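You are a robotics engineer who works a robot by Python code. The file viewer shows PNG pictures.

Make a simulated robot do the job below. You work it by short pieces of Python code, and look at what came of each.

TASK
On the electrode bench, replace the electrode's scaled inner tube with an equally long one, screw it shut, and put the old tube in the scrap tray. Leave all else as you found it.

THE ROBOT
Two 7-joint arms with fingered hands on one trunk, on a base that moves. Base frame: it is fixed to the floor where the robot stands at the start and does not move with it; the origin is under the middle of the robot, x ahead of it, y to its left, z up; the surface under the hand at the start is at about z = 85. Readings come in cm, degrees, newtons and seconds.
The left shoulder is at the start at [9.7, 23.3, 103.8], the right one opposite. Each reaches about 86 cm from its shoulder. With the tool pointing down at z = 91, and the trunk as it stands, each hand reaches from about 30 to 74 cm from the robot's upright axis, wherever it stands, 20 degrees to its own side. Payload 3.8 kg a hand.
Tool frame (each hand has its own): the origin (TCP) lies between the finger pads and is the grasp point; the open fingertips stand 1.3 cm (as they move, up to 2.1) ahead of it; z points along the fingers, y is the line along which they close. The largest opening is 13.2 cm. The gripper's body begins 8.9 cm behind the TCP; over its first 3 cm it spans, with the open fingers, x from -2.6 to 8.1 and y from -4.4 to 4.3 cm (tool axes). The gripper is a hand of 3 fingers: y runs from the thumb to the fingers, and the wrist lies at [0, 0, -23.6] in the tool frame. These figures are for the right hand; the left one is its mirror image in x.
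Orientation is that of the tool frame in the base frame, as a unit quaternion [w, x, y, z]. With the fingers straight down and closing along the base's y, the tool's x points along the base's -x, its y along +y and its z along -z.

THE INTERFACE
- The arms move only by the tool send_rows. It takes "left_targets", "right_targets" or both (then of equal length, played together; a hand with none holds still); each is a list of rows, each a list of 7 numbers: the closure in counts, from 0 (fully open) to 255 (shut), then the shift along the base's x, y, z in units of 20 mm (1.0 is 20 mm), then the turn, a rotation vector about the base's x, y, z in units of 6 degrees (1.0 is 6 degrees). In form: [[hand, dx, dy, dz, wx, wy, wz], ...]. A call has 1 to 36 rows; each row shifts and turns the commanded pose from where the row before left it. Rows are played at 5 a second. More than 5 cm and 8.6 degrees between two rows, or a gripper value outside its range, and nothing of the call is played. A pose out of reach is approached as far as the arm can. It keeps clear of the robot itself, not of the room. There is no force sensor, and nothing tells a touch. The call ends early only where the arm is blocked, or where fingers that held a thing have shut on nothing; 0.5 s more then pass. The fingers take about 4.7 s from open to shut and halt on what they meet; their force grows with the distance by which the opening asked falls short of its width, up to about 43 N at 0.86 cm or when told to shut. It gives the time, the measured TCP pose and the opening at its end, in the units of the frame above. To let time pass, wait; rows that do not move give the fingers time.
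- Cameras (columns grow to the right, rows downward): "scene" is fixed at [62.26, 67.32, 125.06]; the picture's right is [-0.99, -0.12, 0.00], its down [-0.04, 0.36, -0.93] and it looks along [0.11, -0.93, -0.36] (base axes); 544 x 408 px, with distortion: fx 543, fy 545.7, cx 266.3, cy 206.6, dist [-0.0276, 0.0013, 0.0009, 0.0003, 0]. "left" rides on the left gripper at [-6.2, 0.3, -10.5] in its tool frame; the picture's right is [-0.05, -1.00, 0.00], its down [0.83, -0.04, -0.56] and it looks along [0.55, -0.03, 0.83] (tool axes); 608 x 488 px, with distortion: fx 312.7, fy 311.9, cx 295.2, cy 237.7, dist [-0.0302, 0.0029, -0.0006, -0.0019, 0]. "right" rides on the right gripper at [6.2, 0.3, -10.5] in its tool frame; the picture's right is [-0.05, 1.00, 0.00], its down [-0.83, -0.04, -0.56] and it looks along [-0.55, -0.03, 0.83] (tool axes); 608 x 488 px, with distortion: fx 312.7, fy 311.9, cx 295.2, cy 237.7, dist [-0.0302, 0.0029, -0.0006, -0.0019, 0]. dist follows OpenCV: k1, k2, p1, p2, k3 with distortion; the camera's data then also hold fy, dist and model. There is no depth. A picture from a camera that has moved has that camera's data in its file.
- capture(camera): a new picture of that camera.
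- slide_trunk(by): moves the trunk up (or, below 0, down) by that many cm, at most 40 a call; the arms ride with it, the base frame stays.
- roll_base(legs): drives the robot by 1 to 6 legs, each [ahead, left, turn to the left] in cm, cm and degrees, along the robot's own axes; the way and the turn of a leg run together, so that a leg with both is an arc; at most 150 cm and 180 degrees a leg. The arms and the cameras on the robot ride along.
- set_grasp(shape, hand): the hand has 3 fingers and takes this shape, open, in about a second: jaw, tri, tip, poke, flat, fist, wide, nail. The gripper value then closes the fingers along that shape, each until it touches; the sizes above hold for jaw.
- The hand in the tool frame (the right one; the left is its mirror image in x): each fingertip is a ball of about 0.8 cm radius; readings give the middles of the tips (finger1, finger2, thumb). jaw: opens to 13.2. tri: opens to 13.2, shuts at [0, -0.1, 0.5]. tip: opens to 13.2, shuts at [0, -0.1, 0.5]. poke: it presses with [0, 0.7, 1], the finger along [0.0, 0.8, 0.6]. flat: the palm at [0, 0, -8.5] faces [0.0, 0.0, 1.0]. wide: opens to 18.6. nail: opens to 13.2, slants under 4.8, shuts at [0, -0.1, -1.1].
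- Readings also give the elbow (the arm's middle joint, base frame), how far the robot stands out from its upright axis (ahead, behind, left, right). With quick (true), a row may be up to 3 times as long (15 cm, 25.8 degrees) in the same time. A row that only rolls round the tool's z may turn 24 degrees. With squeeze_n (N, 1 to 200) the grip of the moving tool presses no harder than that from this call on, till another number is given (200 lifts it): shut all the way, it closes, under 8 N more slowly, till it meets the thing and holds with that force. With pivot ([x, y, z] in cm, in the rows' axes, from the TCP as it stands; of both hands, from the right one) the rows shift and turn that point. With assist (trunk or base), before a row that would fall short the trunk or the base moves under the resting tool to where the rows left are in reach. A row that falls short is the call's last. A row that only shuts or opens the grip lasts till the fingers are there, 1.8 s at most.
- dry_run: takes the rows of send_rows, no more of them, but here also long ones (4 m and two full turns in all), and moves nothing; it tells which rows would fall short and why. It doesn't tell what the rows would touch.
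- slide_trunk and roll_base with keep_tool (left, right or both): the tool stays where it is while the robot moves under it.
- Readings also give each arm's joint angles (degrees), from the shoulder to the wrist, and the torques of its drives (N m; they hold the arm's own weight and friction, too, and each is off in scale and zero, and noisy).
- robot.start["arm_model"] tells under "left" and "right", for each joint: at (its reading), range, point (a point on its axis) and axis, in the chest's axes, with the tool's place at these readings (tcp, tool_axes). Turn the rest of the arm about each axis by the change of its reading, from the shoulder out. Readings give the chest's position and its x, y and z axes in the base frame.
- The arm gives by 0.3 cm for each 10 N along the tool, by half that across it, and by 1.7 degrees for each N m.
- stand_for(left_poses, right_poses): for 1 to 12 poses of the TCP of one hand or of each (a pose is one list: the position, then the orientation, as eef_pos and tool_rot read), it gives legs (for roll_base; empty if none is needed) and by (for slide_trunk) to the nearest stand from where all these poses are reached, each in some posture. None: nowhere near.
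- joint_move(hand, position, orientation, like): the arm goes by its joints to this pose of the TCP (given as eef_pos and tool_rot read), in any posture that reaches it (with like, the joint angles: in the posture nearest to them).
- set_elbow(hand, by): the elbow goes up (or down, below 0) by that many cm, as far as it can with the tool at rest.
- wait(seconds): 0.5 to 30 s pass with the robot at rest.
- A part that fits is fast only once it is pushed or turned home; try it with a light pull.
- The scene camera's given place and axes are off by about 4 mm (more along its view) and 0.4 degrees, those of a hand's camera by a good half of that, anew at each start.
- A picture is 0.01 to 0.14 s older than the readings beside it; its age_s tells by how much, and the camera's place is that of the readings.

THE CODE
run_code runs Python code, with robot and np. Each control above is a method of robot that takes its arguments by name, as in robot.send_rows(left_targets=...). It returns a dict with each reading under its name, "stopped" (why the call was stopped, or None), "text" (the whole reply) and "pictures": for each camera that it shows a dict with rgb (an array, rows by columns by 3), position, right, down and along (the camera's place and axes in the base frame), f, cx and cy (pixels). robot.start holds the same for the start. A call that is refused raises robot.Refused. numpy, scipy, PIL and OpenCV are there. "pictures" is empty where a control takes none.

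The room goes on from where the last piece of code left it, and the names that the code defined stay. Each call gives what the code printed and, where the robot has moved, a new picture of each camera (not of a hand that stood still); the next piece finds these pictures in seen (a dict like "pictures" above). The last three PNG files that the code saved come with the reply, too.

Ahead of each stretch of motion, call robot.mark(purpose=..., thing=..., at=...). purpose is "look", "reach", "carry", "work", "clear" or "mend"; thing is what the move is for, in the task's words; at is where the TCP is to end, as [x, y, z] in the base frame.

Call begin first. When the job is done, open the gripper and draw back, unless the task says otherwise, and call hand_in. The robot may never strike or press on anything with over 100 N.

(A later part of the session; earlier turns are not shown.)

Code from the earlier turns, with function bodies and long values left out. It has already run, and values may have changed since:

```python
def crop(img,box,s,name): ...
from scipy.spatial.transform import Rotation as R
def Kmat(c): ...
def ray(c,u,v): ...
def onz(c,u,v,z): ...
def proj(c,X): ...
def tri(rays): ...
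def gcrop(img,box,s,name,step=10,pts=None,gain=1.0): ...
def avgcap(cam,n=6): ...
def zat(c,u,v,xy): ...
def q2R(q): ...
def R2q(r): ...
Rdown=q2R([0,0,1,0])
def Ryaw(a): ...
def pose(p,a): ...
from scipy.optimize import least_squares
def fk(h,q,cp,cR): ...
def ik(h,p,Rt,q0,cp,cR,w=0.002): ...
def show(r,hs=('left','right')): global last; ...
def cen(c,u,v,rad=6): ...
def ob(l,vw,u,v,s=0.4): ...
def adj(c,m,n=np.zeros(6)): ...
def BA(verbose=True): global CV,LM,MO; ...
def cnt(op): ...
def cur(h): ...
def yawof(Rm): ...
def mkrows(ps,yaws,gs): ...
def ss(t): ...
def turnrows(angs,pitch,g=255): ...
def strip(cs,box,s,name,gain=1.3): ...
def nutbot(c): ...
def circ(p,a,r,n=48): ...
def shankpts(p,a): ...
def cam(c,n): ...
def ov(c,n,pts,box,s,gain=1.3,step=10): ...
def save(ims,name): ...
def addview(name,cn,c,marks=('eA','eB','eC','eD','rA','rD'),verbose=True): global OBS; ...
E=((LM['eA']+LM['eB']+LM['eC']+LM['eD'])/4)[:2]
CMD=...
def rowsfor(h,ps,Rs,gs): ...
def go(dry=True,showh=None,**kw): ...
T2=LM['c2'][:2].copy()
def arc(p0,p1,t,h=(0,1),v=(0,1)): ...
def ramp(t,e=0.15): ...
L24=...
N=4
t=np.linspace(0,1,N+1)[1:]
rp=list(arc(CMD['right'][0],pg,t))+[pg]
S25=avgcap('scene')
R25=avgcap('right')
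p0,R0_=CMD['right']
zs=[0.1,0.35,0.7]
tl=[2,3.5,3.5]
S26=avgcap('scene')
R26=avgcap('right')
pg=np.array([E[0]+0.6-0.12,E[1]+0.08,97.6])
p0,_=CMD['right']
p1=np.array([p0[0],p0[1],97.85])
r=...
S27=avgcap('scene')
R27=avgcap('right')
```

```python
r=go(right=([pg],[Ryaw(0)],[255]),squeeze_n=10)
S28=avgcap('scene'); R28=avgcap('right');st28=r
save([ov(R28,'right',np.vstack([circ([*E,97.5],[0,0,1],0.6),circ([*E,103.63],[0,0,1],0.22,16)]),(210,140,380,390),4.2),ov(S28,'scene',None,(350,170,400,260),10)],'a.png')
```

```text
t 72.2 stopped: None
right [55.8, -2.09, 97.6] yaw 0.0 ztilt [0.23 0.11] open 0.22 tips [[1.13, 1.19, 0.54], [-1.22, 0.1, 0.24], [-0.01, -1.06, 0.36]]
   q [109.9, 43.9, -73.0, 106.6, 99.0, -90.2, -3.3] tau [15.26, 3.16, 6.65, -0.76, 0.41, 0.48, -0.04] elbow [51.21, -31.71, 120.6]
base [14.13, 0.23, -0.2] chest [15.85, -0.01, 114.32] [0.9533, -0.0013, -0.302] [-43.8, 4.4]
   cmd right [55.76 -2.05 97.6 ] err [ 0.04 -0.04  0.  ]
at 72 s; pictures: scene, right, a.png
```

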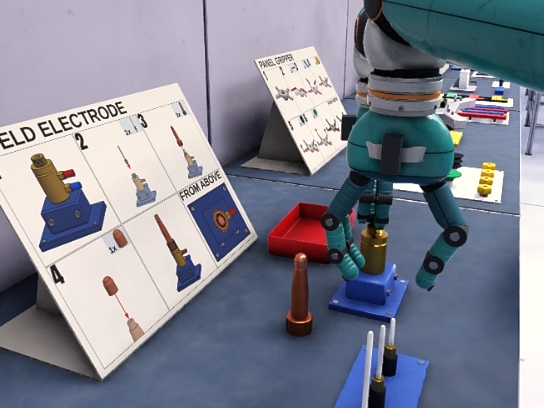

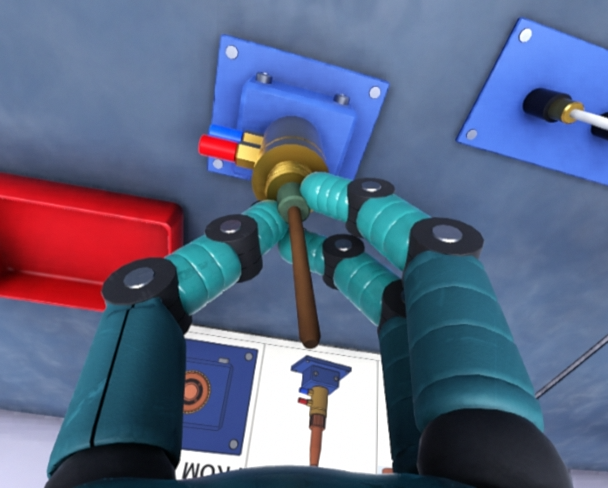

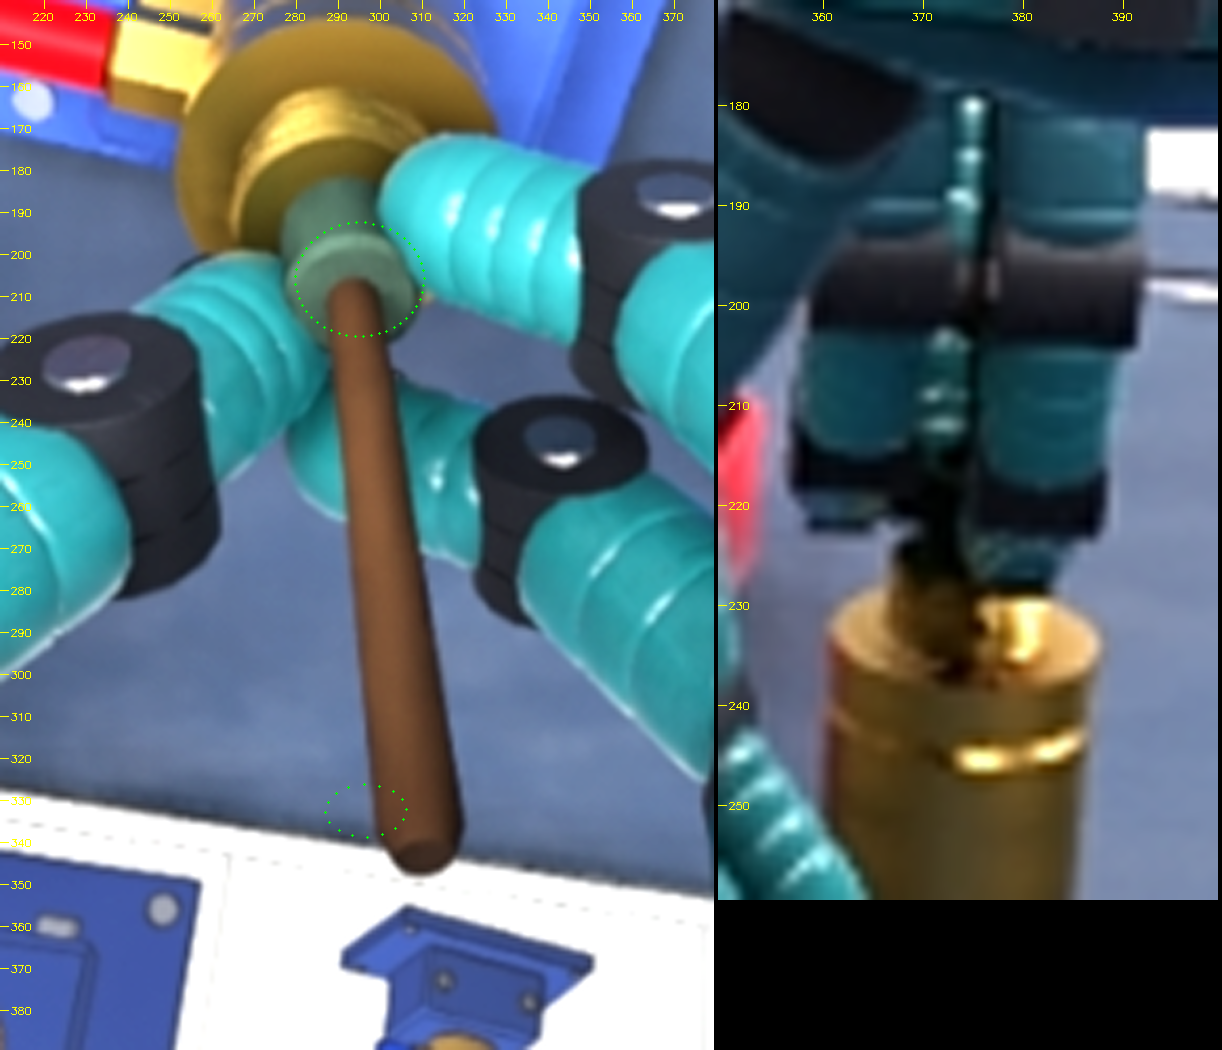

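```python
robot.mark(purpose='work',thing="scaled inner tube (pull it out)",at=[55.8,-2.1,102])
p0,R0_=CMD['right']
zs=[0.15,0.5,0.9];tl=[2,3,3]
r=go(right=([p0+[0.0,-0.1*a/3,z] for z,a in zip(zs,tl)],[R.from_euler('x',a,degrees=True)*R0_ for a in tl],[255]*3))
S29=avgcap('scene'); R29=avgcap('right');st29=r
save([ov(R29,'right',None,(210,140,380,390),4.2),ov(S29,'scene',None,(350,170,400,260),10,2)],'a.png')
for c in (R27,R28,R29): print(c['position'],np.array(c['right']).round(4).tolist(),np.array(c['along']).round(4).tolist())
```

```text
t 73.1 stopped: None
right [55.93, -2.18, 98.48] yaw -0.0 ztilt [-0.11  2.98] open 0.13 tips [[1.13, 1.19, 0.54], [-1.22, 0.1, 0.24], [-0.01, -0.99, 0.33]]
   q [110.0, 46.2, -72.1, 107.8, 100.4, -88.2, -4.2] tau [15.59, 3.19, 6.33, -1.48, 0.25, 0.08, -0.04] elbow [50.91, -32.8, 120.84]
base [14.13, 0.24, -0.2] chest [15.84, 0.03, 114.31] [0.9532, -0.0012, -0.3022] [-43.8, 4.4]
   cmd right [55.76 -2.15 98.5 ] err [ 0.17 -0.03 -0.02]
[ 49.65  -1.7  107.96] [0.0518, 0.9987, 0.0021] [0.5562, -0.0272, -0.8306]
[ 49.65  -2.06 108.15] [0.0512, 0.9987, 0.0026] [0.5568, -0.0264, -0.8302]
[ 49.72  -2.42 108.92] [0.0526, 0.9972, 0.0527] [0.5527, 0.0149, -0.8332]
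at 73 s; pictures: scene, right, a.png
```

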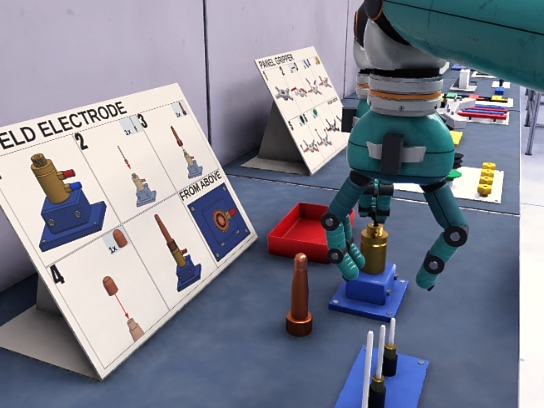

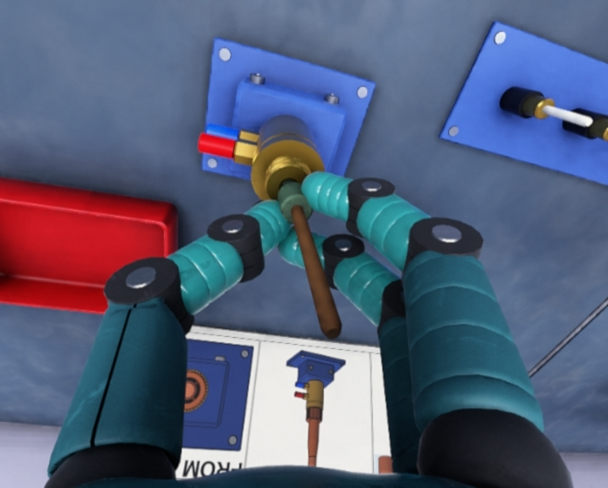

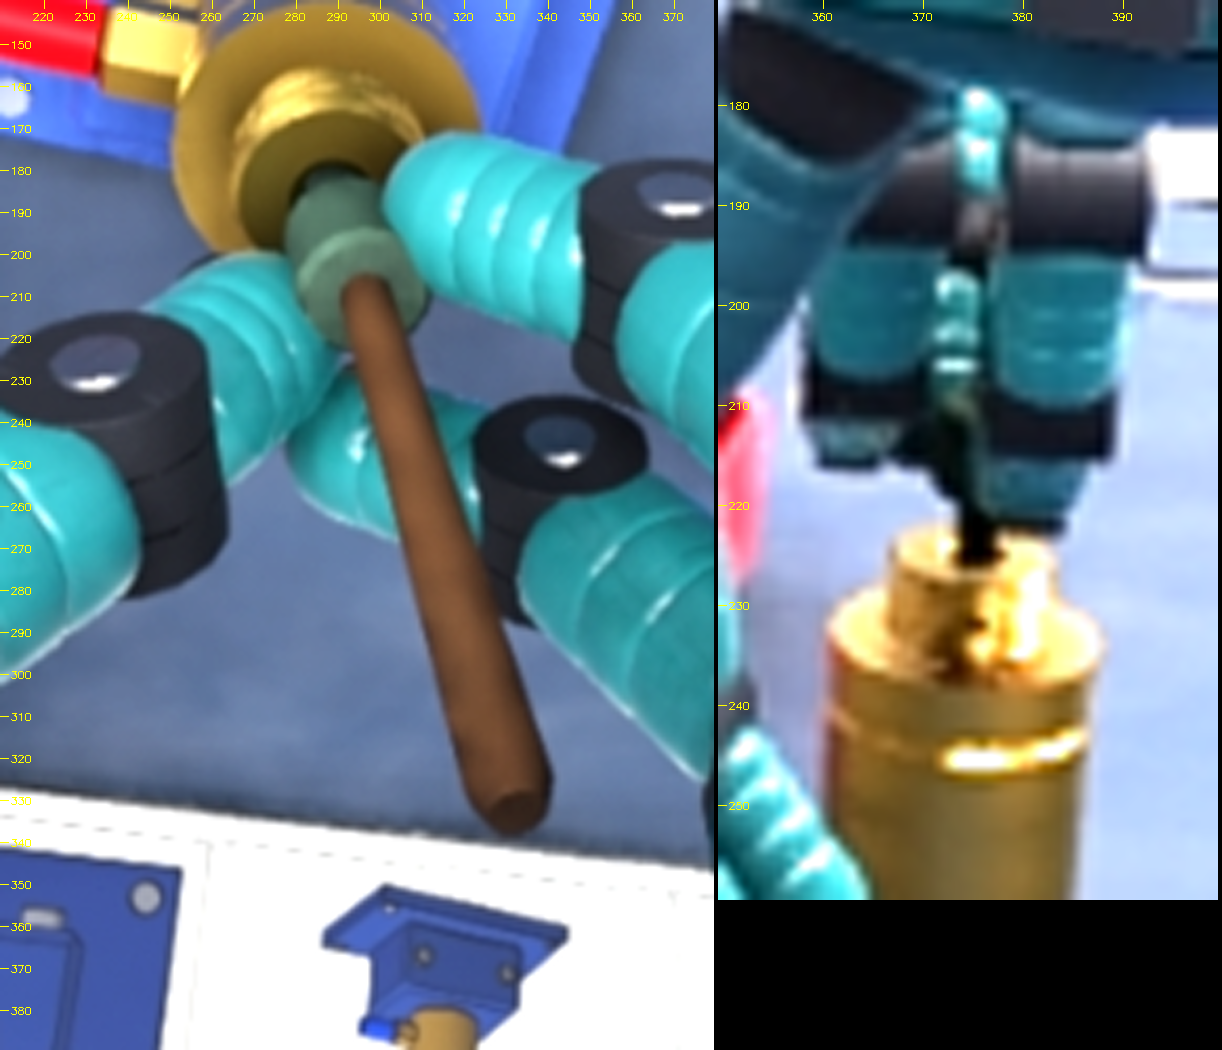

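```python
p0,R0_=CMD['right']
zs=[0.5,1.2,2.1,2.8]
r=go(right=([p0+[0.0,0,z] for z in zs],[R0_]*4,[255]*4))
S30=avgcap('scene'); R30=avgcap('right');st30=r
save([ov(R30,'right',None,(210,120,380,390),4),ov(S30,'scene',None,(350,160,400,250),12,1.6)],'a.png')
```

```text
t 74.3 stopped: None
right [55.93, -2.21, 101.34] yaw -0.1 ztilt [-0.23  2.98] open 0.26 tips [[1.13, 1.19, 0.54], [-1.18, 0.48, 0.44], [0.02, -0.98, 0.36]]
   q [112.2, 46.7, -70.1, 106.6, 103.3, -90.7, -4.7] tau [15.22, 3.27, 6.16, -1.6, 0.09, 0.0, -0.01] elbow [50.5, -32.58, 122.45]
base [14.13, 0.23, -0.2] chest [15.85, 0.02, 114.3] [0.9532, -0.0013, -0.3024] [-43.8, 4.4]
   cmd right [ 55.76  -2.15 101.3 ] err [ 0.17 -0.06  0.04]
at 74 s; pictures: scene, right, a.png
```

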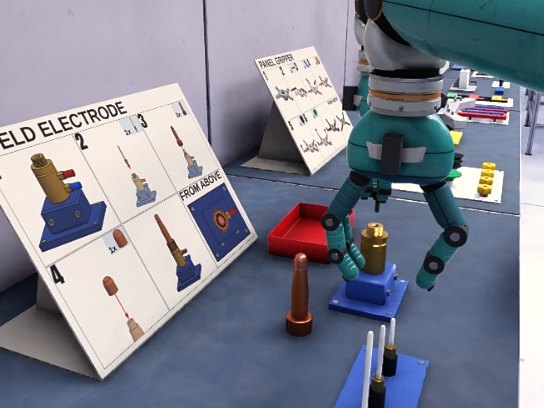

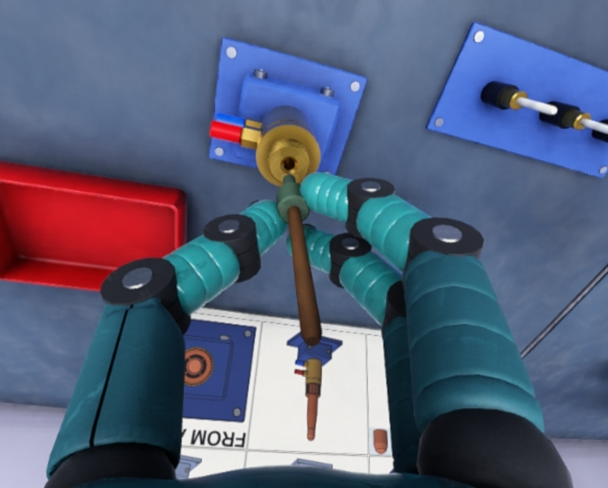

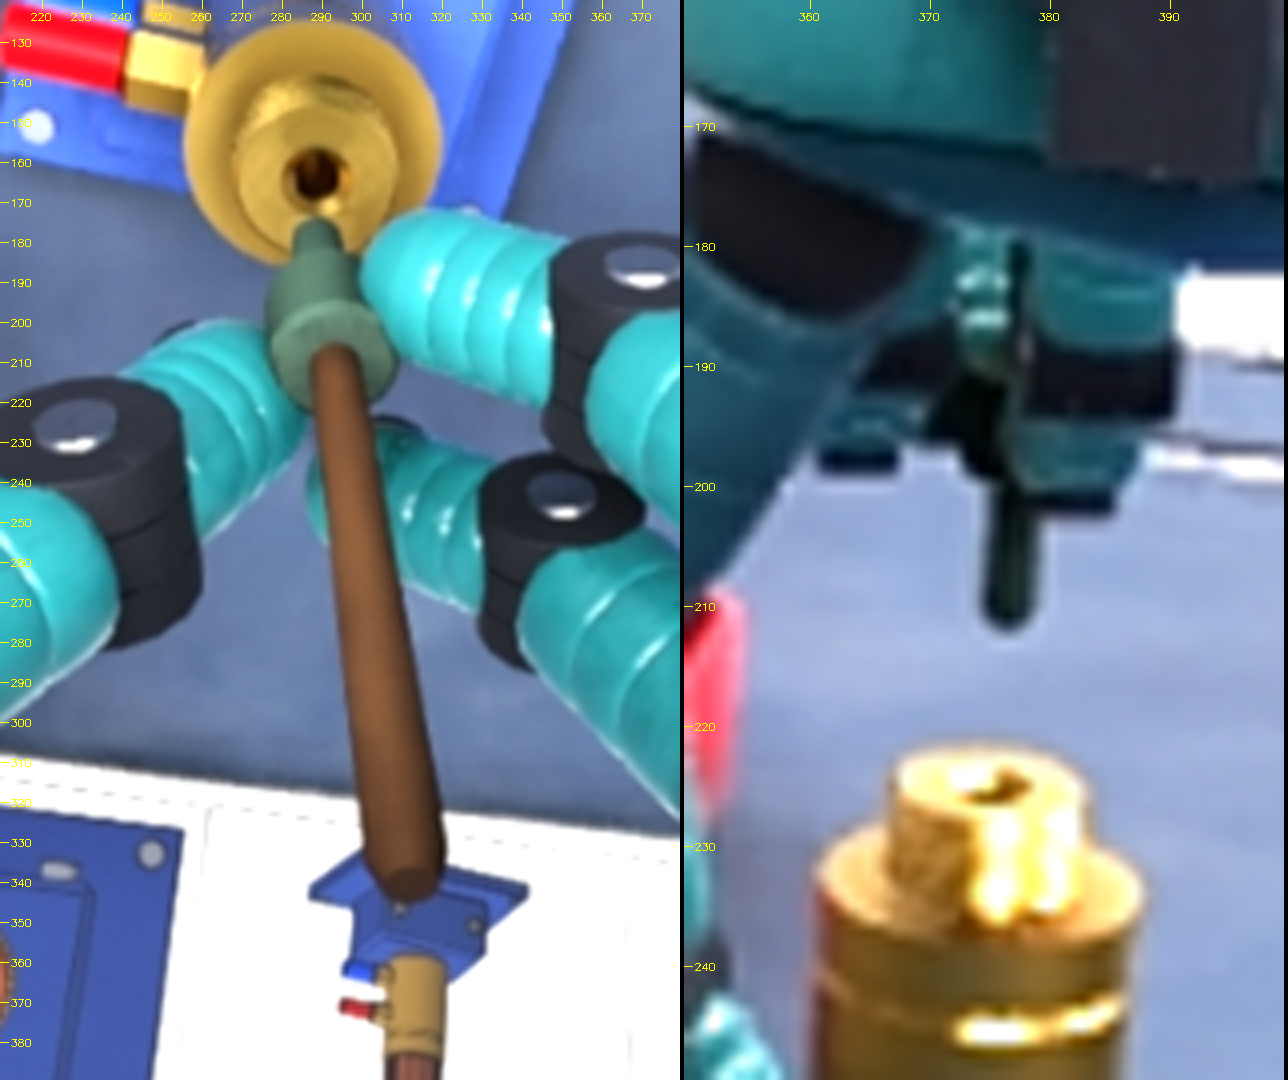

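```python
TRAY=np.array([64.2,-21.3])
N=15;t=np.linspace(0,1,N+1)[1:]
pw=np.array([*(TRAY+2.2*np.array([0.297,0.955])),99.0])
robot.mark(purpose='carry',thing="old tube (hold it over the scrap tray)",at=pw.tolist())
rp=arc(CMD['right'][0],pw,t,(0,0.9),(0.4,1))
rR=[R.from_euler('z',-107*a,degrees=True)*R.from_euler('x',3,degrees=True)*Ryaw(0) for a in ramp(t)]
r=go(right=(rp,rR,[255]*N))
if r:
    tx=Ryaw(-107).apply([1,0,0]);ty=Ryaw(-107).apply([0,1,0])
    pgl=np.r_[T2,88.85]+0.6*tx-0.05*ty
    robot.mark(purpose='reach',thing="new tube of equal length (middle one)",at=pgl.tolist())
    N=8;t=np.linspace(0,1,N+1)[1:]
    r=go(left=(arc(CMD['left'][0],pgl+[0,0,0.8],t,(0,0.5)),[Ryaw(-107)]*N,cnt(5.0)+(cnt(2.6)-cnt(5.0))*t))
    S31=avgcap('scene'); L31=avgcap('left');st31=r
    save([ov(L31,'left',None,(210,120,380,390),4),ov(S31,'scene',np.vstack([circ([*T2,88.8],[0,0,1],0.6,24)]),(345,315,415,408),10,1.3)],'a.png')
    save([ov(L24,'left',None,(240,10,350,290),4)],'b.png')
```

```text
t 77.7 stopped: None
right [64.95, -19.27, 98.98] yaw -107.3 ztilt [ 2.84 -0.76] open 0.2 tips [[1.22, 1.22, 0.53], [-1.18, 0.48, 0.44], [0.03, -1.03, 0.44]]
   q [108.9, 66.4, -78.2, 100.6, 99.7, -88.1, 75.3] tau [15.32, 3.24, 6.19, -1.76, 0.0, 0.02, 0.0] elbow [45.59, -42.63, 122.62]
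base [14.13, 0.23, -0.2] chest [15.79, -0.01, 114.32] [0.9526, -0.0013, -0.3044] [-43.8, 4.4]
   cmd right [ 64.85 -19.2   99.  ] err [ 0.1  -0.07 -0.02]
t 79.8 stopped: None
left [56.11, 21.35, 89.56] yaw -106.9 ztilt [0. 0.] open 2.51 tips [[-1.16, 1.99, 0.46], [1.13, 1.98, 0.53], [0.01, -2.02, 0.36]]
   q [89.8, 73.5, -71.2, 120.6, -89.6, 83.4, -129.3] tau [13.02, 5.29, 5.35, 2.11, -0.21, -0.3, 0.15] elbow [42.29, 47.53, 116.74]
base [14.13, 0.24, -0.2] chest [15.78, -0.0, 114.34] [0.9528, -0.0013, -0.3037] [-43.8, 4.4]
   cmd left [56.15 21.28 89.65] err [-0.04  0.07 -0.09]
at 80 s; pictures: scene, right, left, a.png, b.png
```

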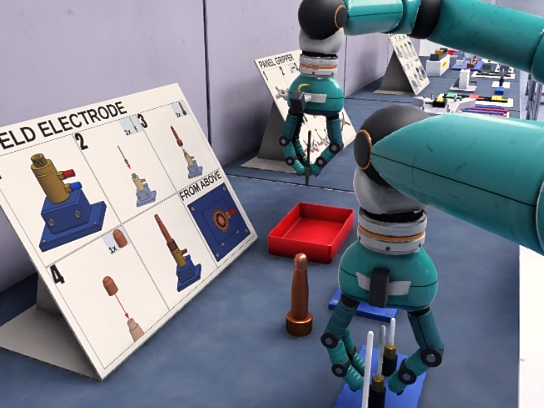

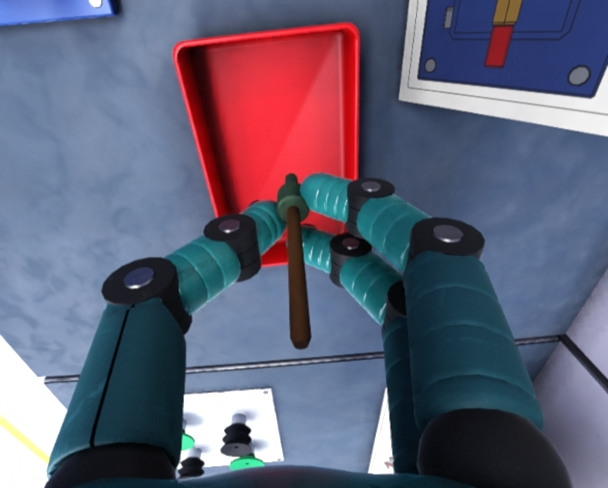

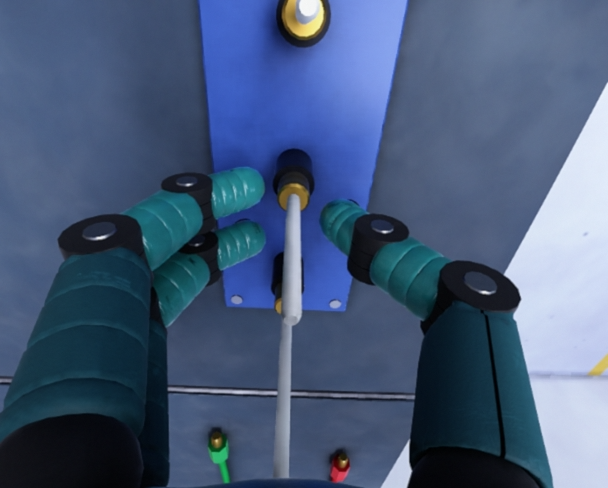

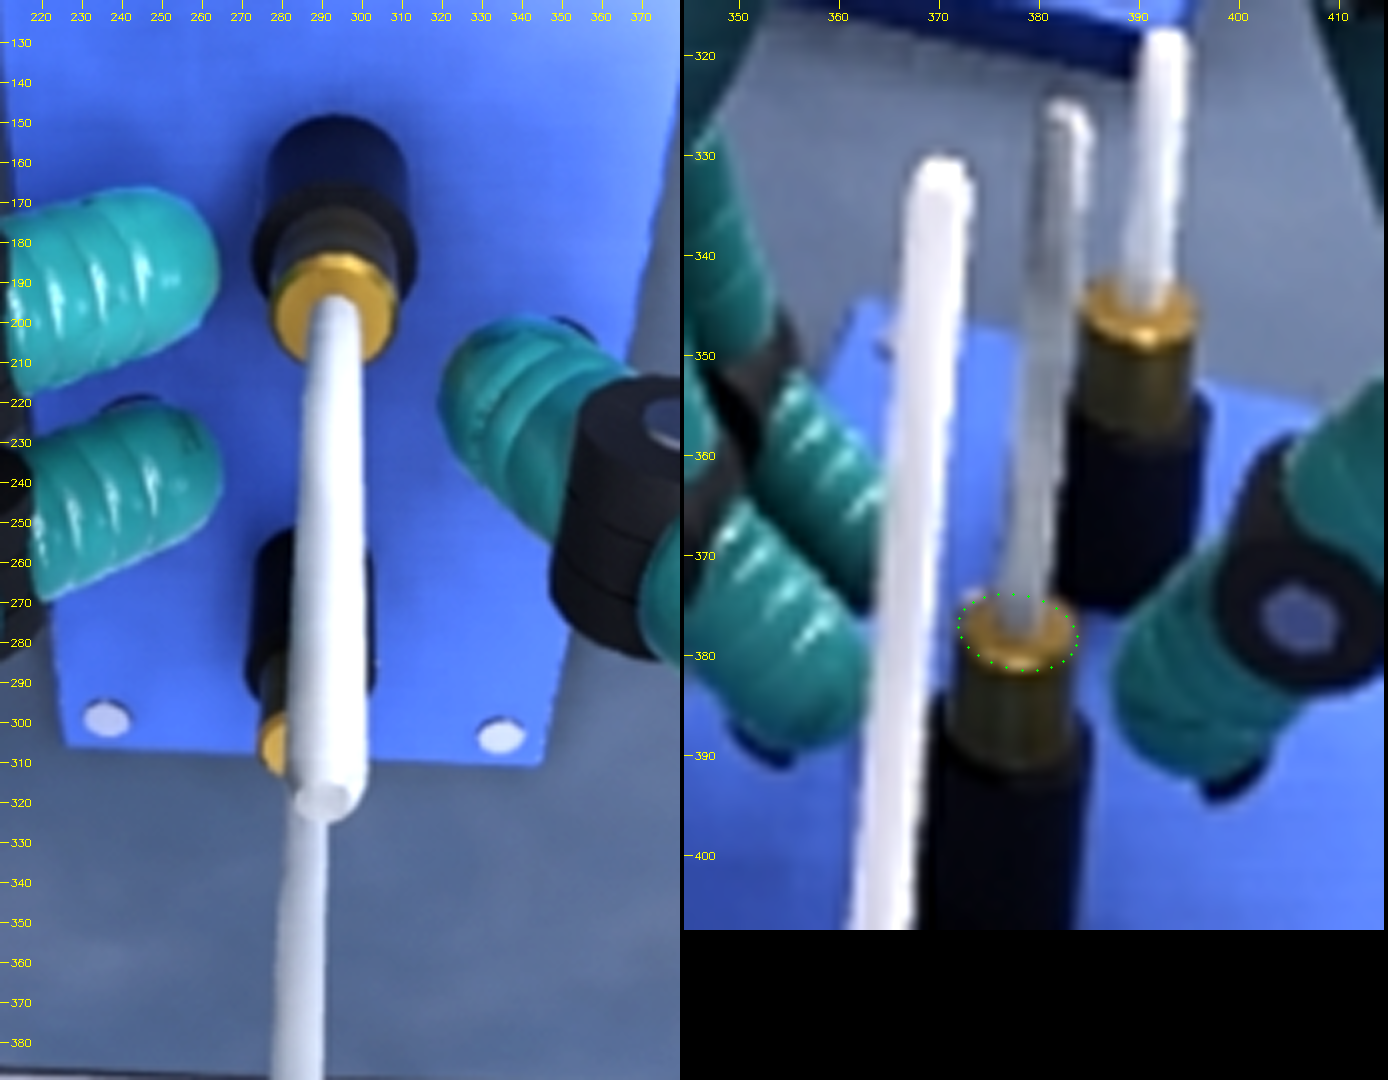

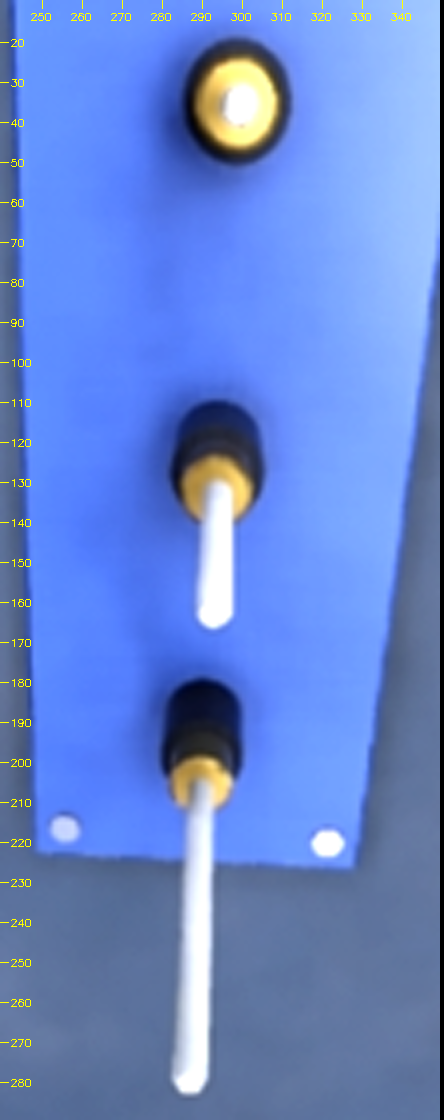

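```python
def toolcam(h):
    c=dict(robot.start['pictures'][h]);sg=-1 if h=='left' else 1
    # mean mount from many views
    Ps=[];Ms=[]
    for k in range(1,32):
        n=('L' if h=='left' else 'R')+str(k)
        if n in globals() and 'st%d'%k in globals() and isinstance(globals()[n],dict):
            cc=globals()[n];st=globals()['st%d'%k];Rm=q2R(st[h+'_tool_rot'])
            Ps.append(Rm.inv().apply(np.array(cc['position'])-st[h+'_eef_pos']));Ms.append(Rm.inv().apply(np.array([cc['right'],cc['down'],cc['along']])))
    print(h,len(Ps),np.mean(Ps,0),np.std(Ps,0))
    M=np.mean(Ms,0);c['position']=np.mean(Ps,0);c['right'],c['down'],c['along']=M
    return adj(c,MO[h])
TC={h:toolcam(h) for h in('left','right')}
def intool(h,u,v,z): return onz(TC[h],u,v,z)
print(TC['left']['position'])
print('collar',intool('left',293.3,197,0.8),'tip',intool('left',290.3,319.5,0.8-6.2))
print('tips proj',proj(TC['left'],last['left_fingertips']))
```

```text
left 23 [ -6.2    0.33 -10.45] [0.09 0.08 0.08]
right 19 [  6.19   0.27 -10.43] [0.07 0.1  0.07]
[ -6.19   0.18 -10.33]
collar [-0.7   0.01  0.8 ] tip [-0.63  0.02 -5.4 ]
tips proj [[241.   187.35]
 [243.9  236.99]
 [343.36 220.46]]
at 80 s; pictures: none, as the robot has not moved
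```

```python
pgl=CMD['left'][0]+[0,0,-0.73]-0.08*tx-0.05*ty
r=go(left=([pgl+[0,0,0.3],pgl,pgl],[Ryaw(-107)]*3,[cnt(2.6),cnt(2.6),255]),squeeze_n=10)
S32=avgcap('scene'); L32=avgcap('left');st32=r
save([ov(L32,'left',None,(210,120,380,390),4),ov(S32,'scene',np.vstack([circ([*T2,88.8],[0,0,1],0.6,24)]),(345,315,415,408),10,1.3)],'a.png')
```

```text
t 82.7 stopped: None
left [56.07, 21.17, 88.81] yaw -106.9 ztilt [ 0.07 -0.09] open 0.52 tips [[-1.15, 1.17, 0.51], [1.18, 0.06, 0.35], [0.02, -0.99, 0.32]]
   q [89.0, 73.3, -71.5, 120.7, -90.6, 82.7, -129.1] tau [12.67, 4.8, 5.16, 1.98, -0.04, -0.01, 0.07] elbow [42.2, 47.55, 116.25]
base [14.13, 0.23, -0.2] chest [15.78, -0.01, 114.34] [0.9528, -0.0013, -0.3037] [-43.8, 4.4]
   cmd left [56.08 21.22 88.92] err [-0.01 -0.05 -0.11]
at 83 s; pictures: scene, left, a.png
```

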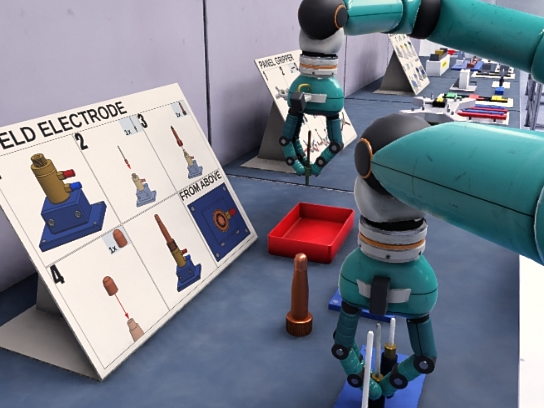

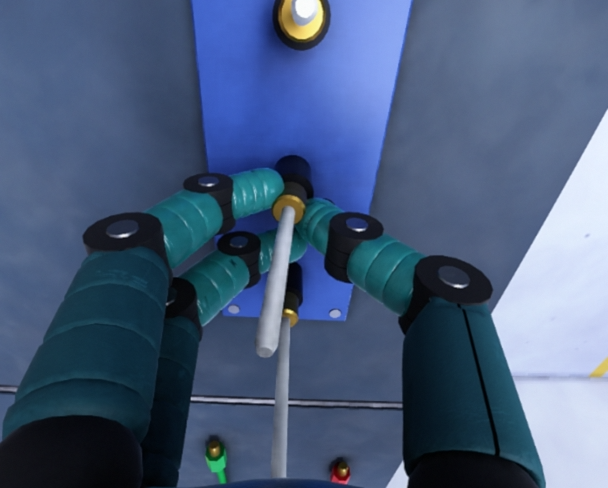

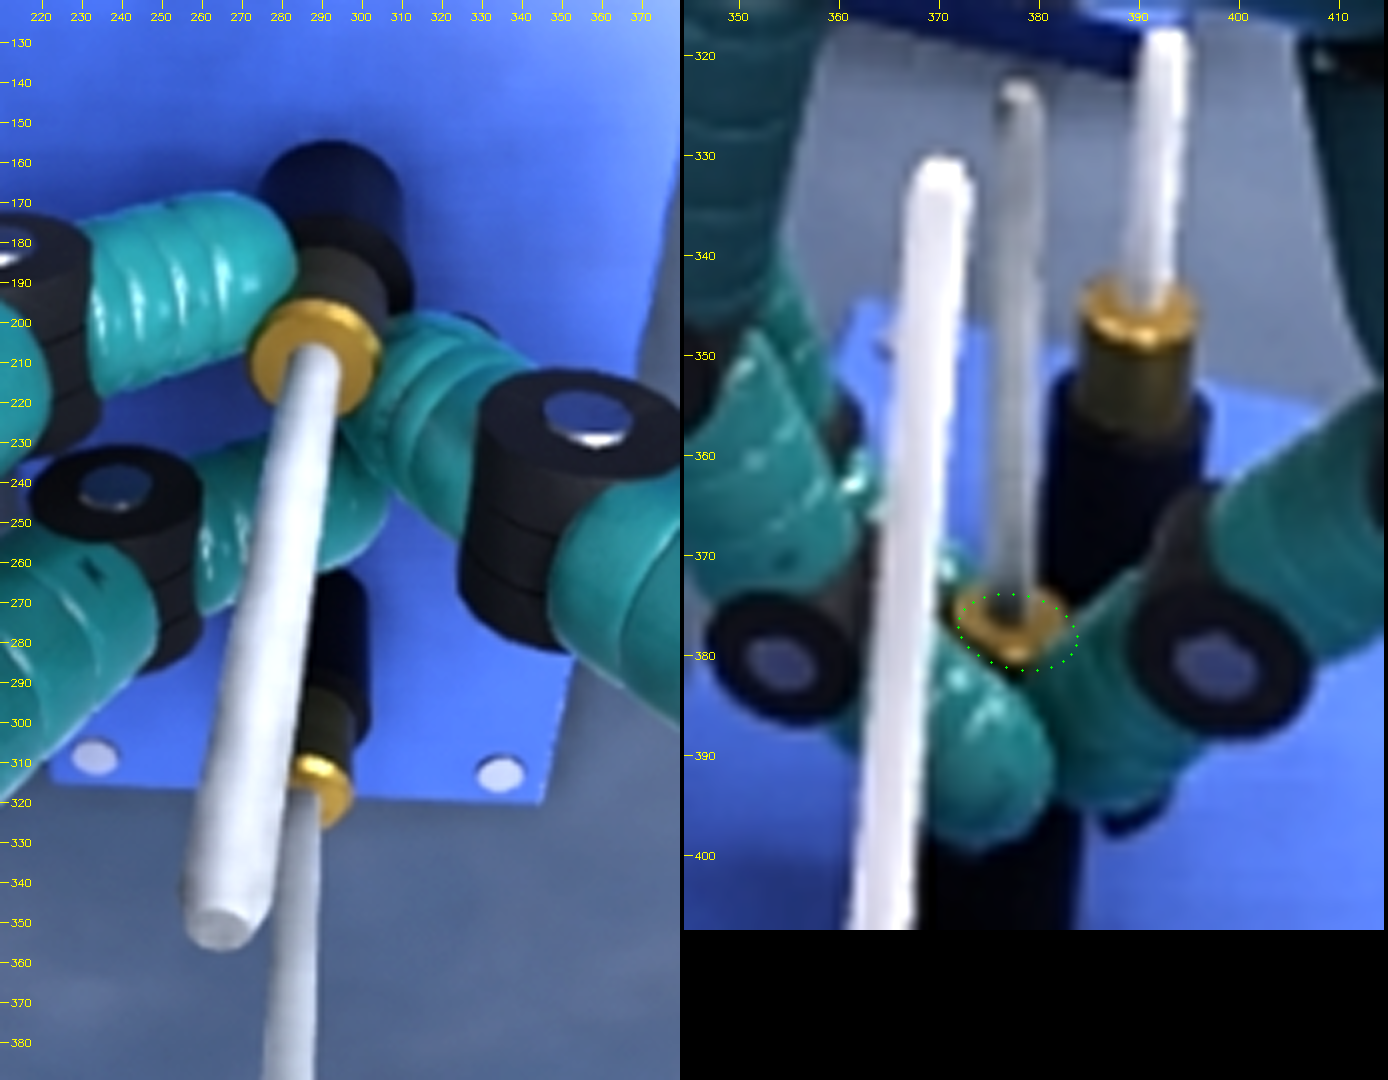

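```python
def Rt(yaw,ax=0,ay=0): return R.from_euler('z',yaw,degrees=True)*R.from_euler('xy',[ax,ay],degrees=True)*Rdown
pa=np.array([E[0]-0.55,E[1]-0.15,100.6])
robot.mark(purpose='carry',thing="new inner tube (into the electrode)",at=[pa[0],pa[1],97.5])
p0=CMD['left'][0]
zs=[0.2,0.7,1.5,2.7,4.5,6.8,9.1,11.0,12.2]
ps=[p0+[0,0,z] for z in zs];Rs=[Rt(-107,a) for a in[2,3,3,3,3,3,3,3,3]]
N=15;t=np.linspace(0,1,N+1)[1:]
q=arc(ps[-1],pa,t);q[:,2]+=1.2*np.sin(np.pi*t**0.7)
ps+=list(q);Rs+=[Rt(-107*(1-a),3) for a in ramp(t)]
r=go(left=(ps,Rs,[255]*len(ps)))
S33=avgcap('scene'); L33=avgcap('left');st33=r
save([ov(L33,'left',None,(210,120,380,390),4),ov(S33,'scene',None,(350,160,400,250),12,1.3)],'a.png')
```

```text
t 88.1 stopped: None
left [54.82, -2.29, 100.42] yaw 0.2 ztilt [0.22 2.86] open 0.4 tips [[-1.2, 1.07, 0.53], [1.25, 0.03, 0.16], [0.02, -0.99, 0.32]]
   q [119.0, 36.4, -76.9, 100.0, -75.2, 91.0, -0.7] tau [15.69, 4.52, 5.89, 0.51, -0.08, -0.13, 0.14] elbow [51.47, 26.18, 124.3]
base [14.13, 0.23, -0.2] chest [15.9, -0.07, 114.3] [0.9534, -0.0013, -0.3017] [-43.8, 4.4]
   cmd left [ 54.73  -2.28 100.6 ] err [ 0.09 -0.01 -0.18]
at 88 s; pictures: scene, left, a.png
```

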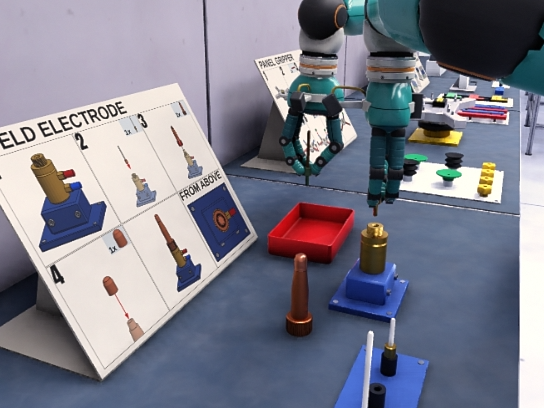

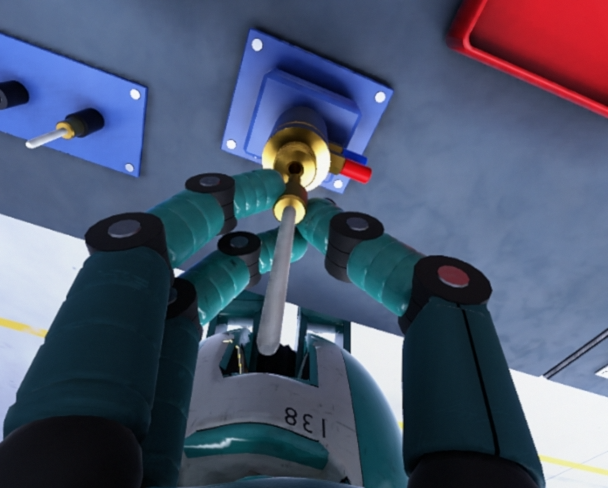

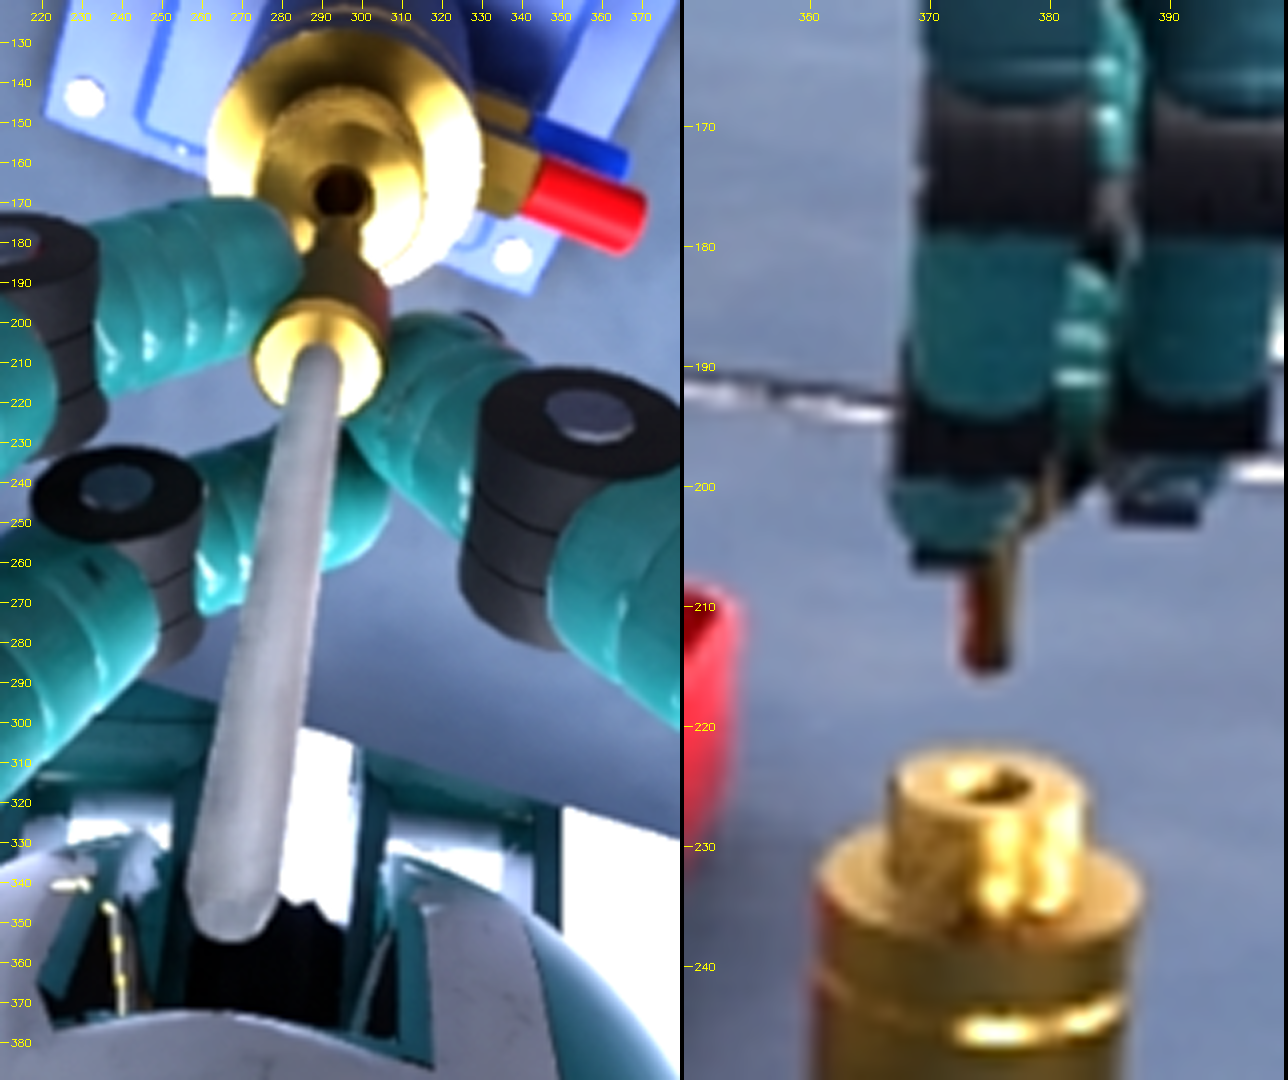

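```python
def viewcam(h,c,st,refine=True,verbose=True):
    Rm=q2R(st[h+'_tool_rot']);d=dict(c);T=TC[h]
    d['position']=np.array(st[h+'_eef_pos'])+Rm.apply(T['position'])
    for k in('right','down','along'): d[k]=Rm.apply(T[k])
    if not refine: return d
    obs=[]
    for l in('eA','eB','eC','eD','rA','rD'):
        X=LM[l];dep=np.dot(X-d['position'],d['along'])
        if dep<5: continue
        u,v=proj(d,X)[0];rad=int(np.ceil(0.36*312/dep*1.25+2))
        if not(rad<u<608-rad and rad<v<488-rad): continue
        try:a=cen(c,u,v,rad)
        except Exception: continue
        if not np.all(np.isfinite(a)) or np.hypot(a[0]-u,a[1]-v)>5: continue
        ring=proj(d,circ(X,[0,0,1],0.52,20))+np.array(a)-[u,v]
        px=c['f32'][np.clip(ring[:,1].round().astype(int),0,487),np.clip(ring[:,0].round().astype(int),0,607)]
        if ((px[:,2]>px[:,1]*1.2)&(px[:,2]>px[:,0]*1.3)).mean()<0.95: continue
        obs.append((X,a,l))
    if obs:
        f=lambda n:np.r_[((proj(adj(d,np.zeros(6),n),[o[0] for o in obs])-[o[1] for o in obs])/0.25).ravel(),n/[.08,.08,.08,.1,.1,.1]]
        s=least_squares(f,np.zeros(6));d=adj(d,np.zeros(6),s.x)
        if verbose: print('refined by',[o[2] for o in obs],s.x)
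    return d
def plane_off(c,u,v,xy):
    # point on ray nearest the vertical line through xy
    return zat(c,u,v,xy)
c=viewcam('left',L33,st33);Sc=CV['S']
print('bore L',proj(c,[*E,96.18]),onz(c,295.3,167.3,96.18),' S',proj(Sc,[*E,96.18]))
print('stem S',zat(Sc,374.5,214.8,E),zat(Sc,374.9,208,E))
print('stem L',zat(c,294.7,179,E+[0.1,0]),'collar',zat(c,288.6,208.6,E+[0.1,0]),'tip',zat(c,267,348.7,E+[0.1,0]))
print('onz',onz(c,294.7,179,97.55),onz(c,288.6,208.6,100.5),onz(c,267,348.7,106.68))
save([ov(L33,'left',None,(270,150,320,230),12,1.5,5),ov(S33,'scene',None,(360,200,390,232),24,0.9,5)],'a.png')
```

```text
refined by ['eA', 'eB', 'eC', 'eD', 'rA', 'rD'] [ 0.02 -0.04  0.1  -0.01  0.02 -0.05]
bore L [[294.26 169.84]] [55.41 -2.17 96.18]  S [[374.95 224.67]]
stem S [55.44 -2.14 97.61] [55.45 -2.14 98.59]
stem L [55.37 -2.22 97.54] collar [ 55.38  -2.14 100.43] tip [ 55.38  -2.13 106.72]
onz [55.37 -2.22 97.55] [ 55.41  -2.15 100.5 ] [ 55.33  -2.13 106.68]
at 88 s; pictures: a.png
```

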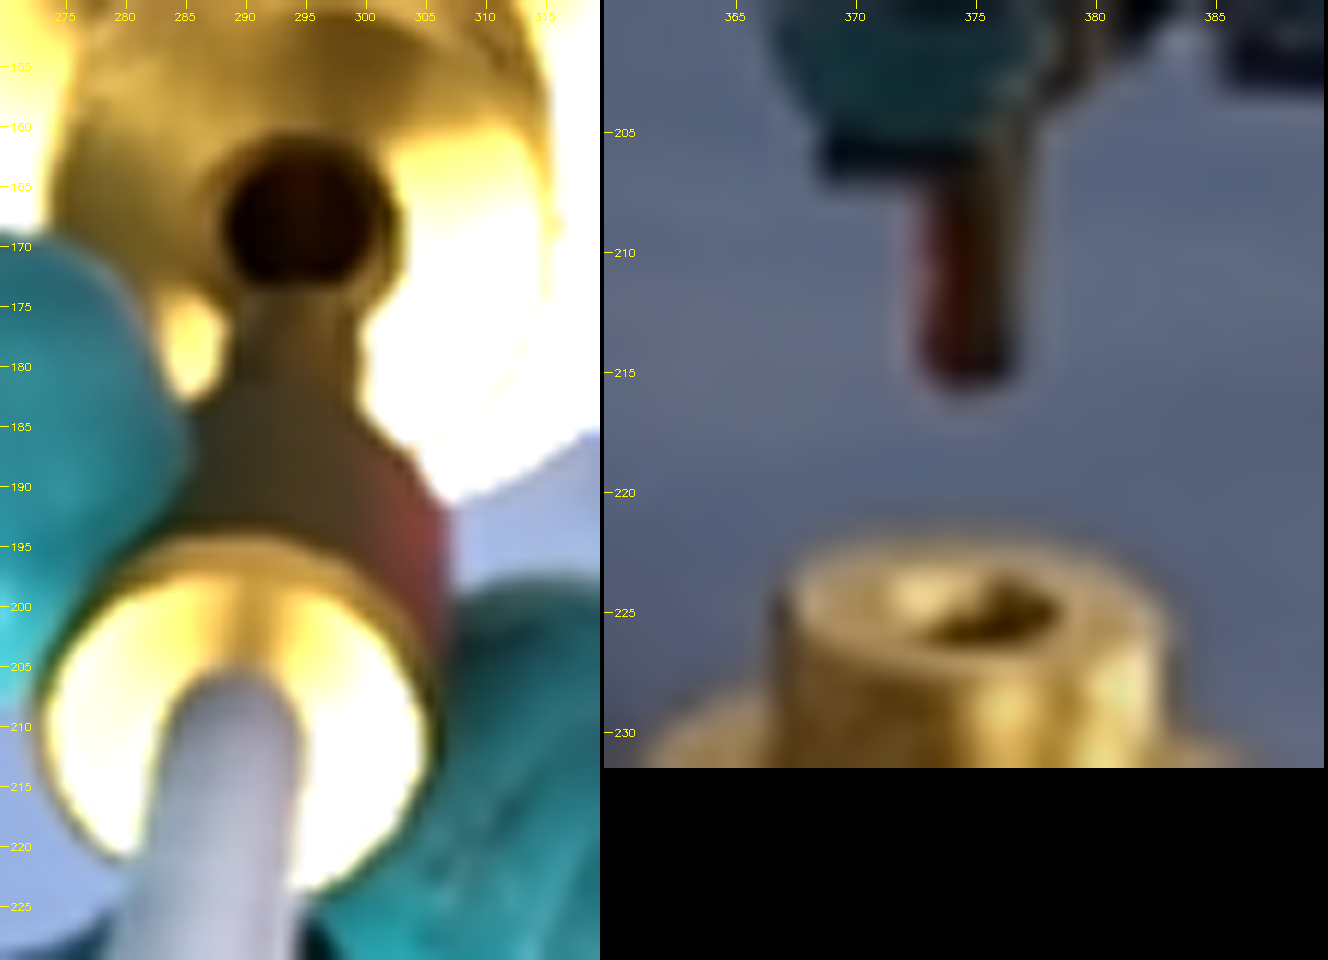

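```python
p0,Rl=CMD['left']
p1=p0+[-0.15,0.04,0]
r=go(left=([p1+[0,0,-z] for z in(0.4,0.9,1.3,1.65,2.0)],[Rl]*5,[255]*5))
S34=avgcap('scene'); L34=avgcap('left');st34=r
save([ov(L34,'left',None,(210,120,380,390),4),ov(S34,'scene',None,(350,170,400,260),12,1.3)],'a.png')
```

```text
t 89.5 stopped: None
left [54.68, -2.31, 98.51] yaw 0.2 ztilt [0.22 2.86] open 0.41 tips [[-1.2, 1.07, 0.53], [1.2, 0.01, 0.17], [-0.03, -1.09, 0.48]]
   q [117.3, 36.0, -78.0, 101.1, -77.2, 89.4, 0.1] tau [15.64, 3.62, 4.94, 0.33, -0.21, -0.09, 0.2] elbow [51.7, 26.41, 123.24]
base [14.13, 0.23, -0.2] chest [15.89, -0.08, 114.3] [0.9534, -0.0013, -0.3017] [-43.8, 4.4]
   cmd left [54.58 -2.24 98.6 ] err [ 0.1  -0.07 -0.09]
at 89 s; pictures: scene, left, a.png
```

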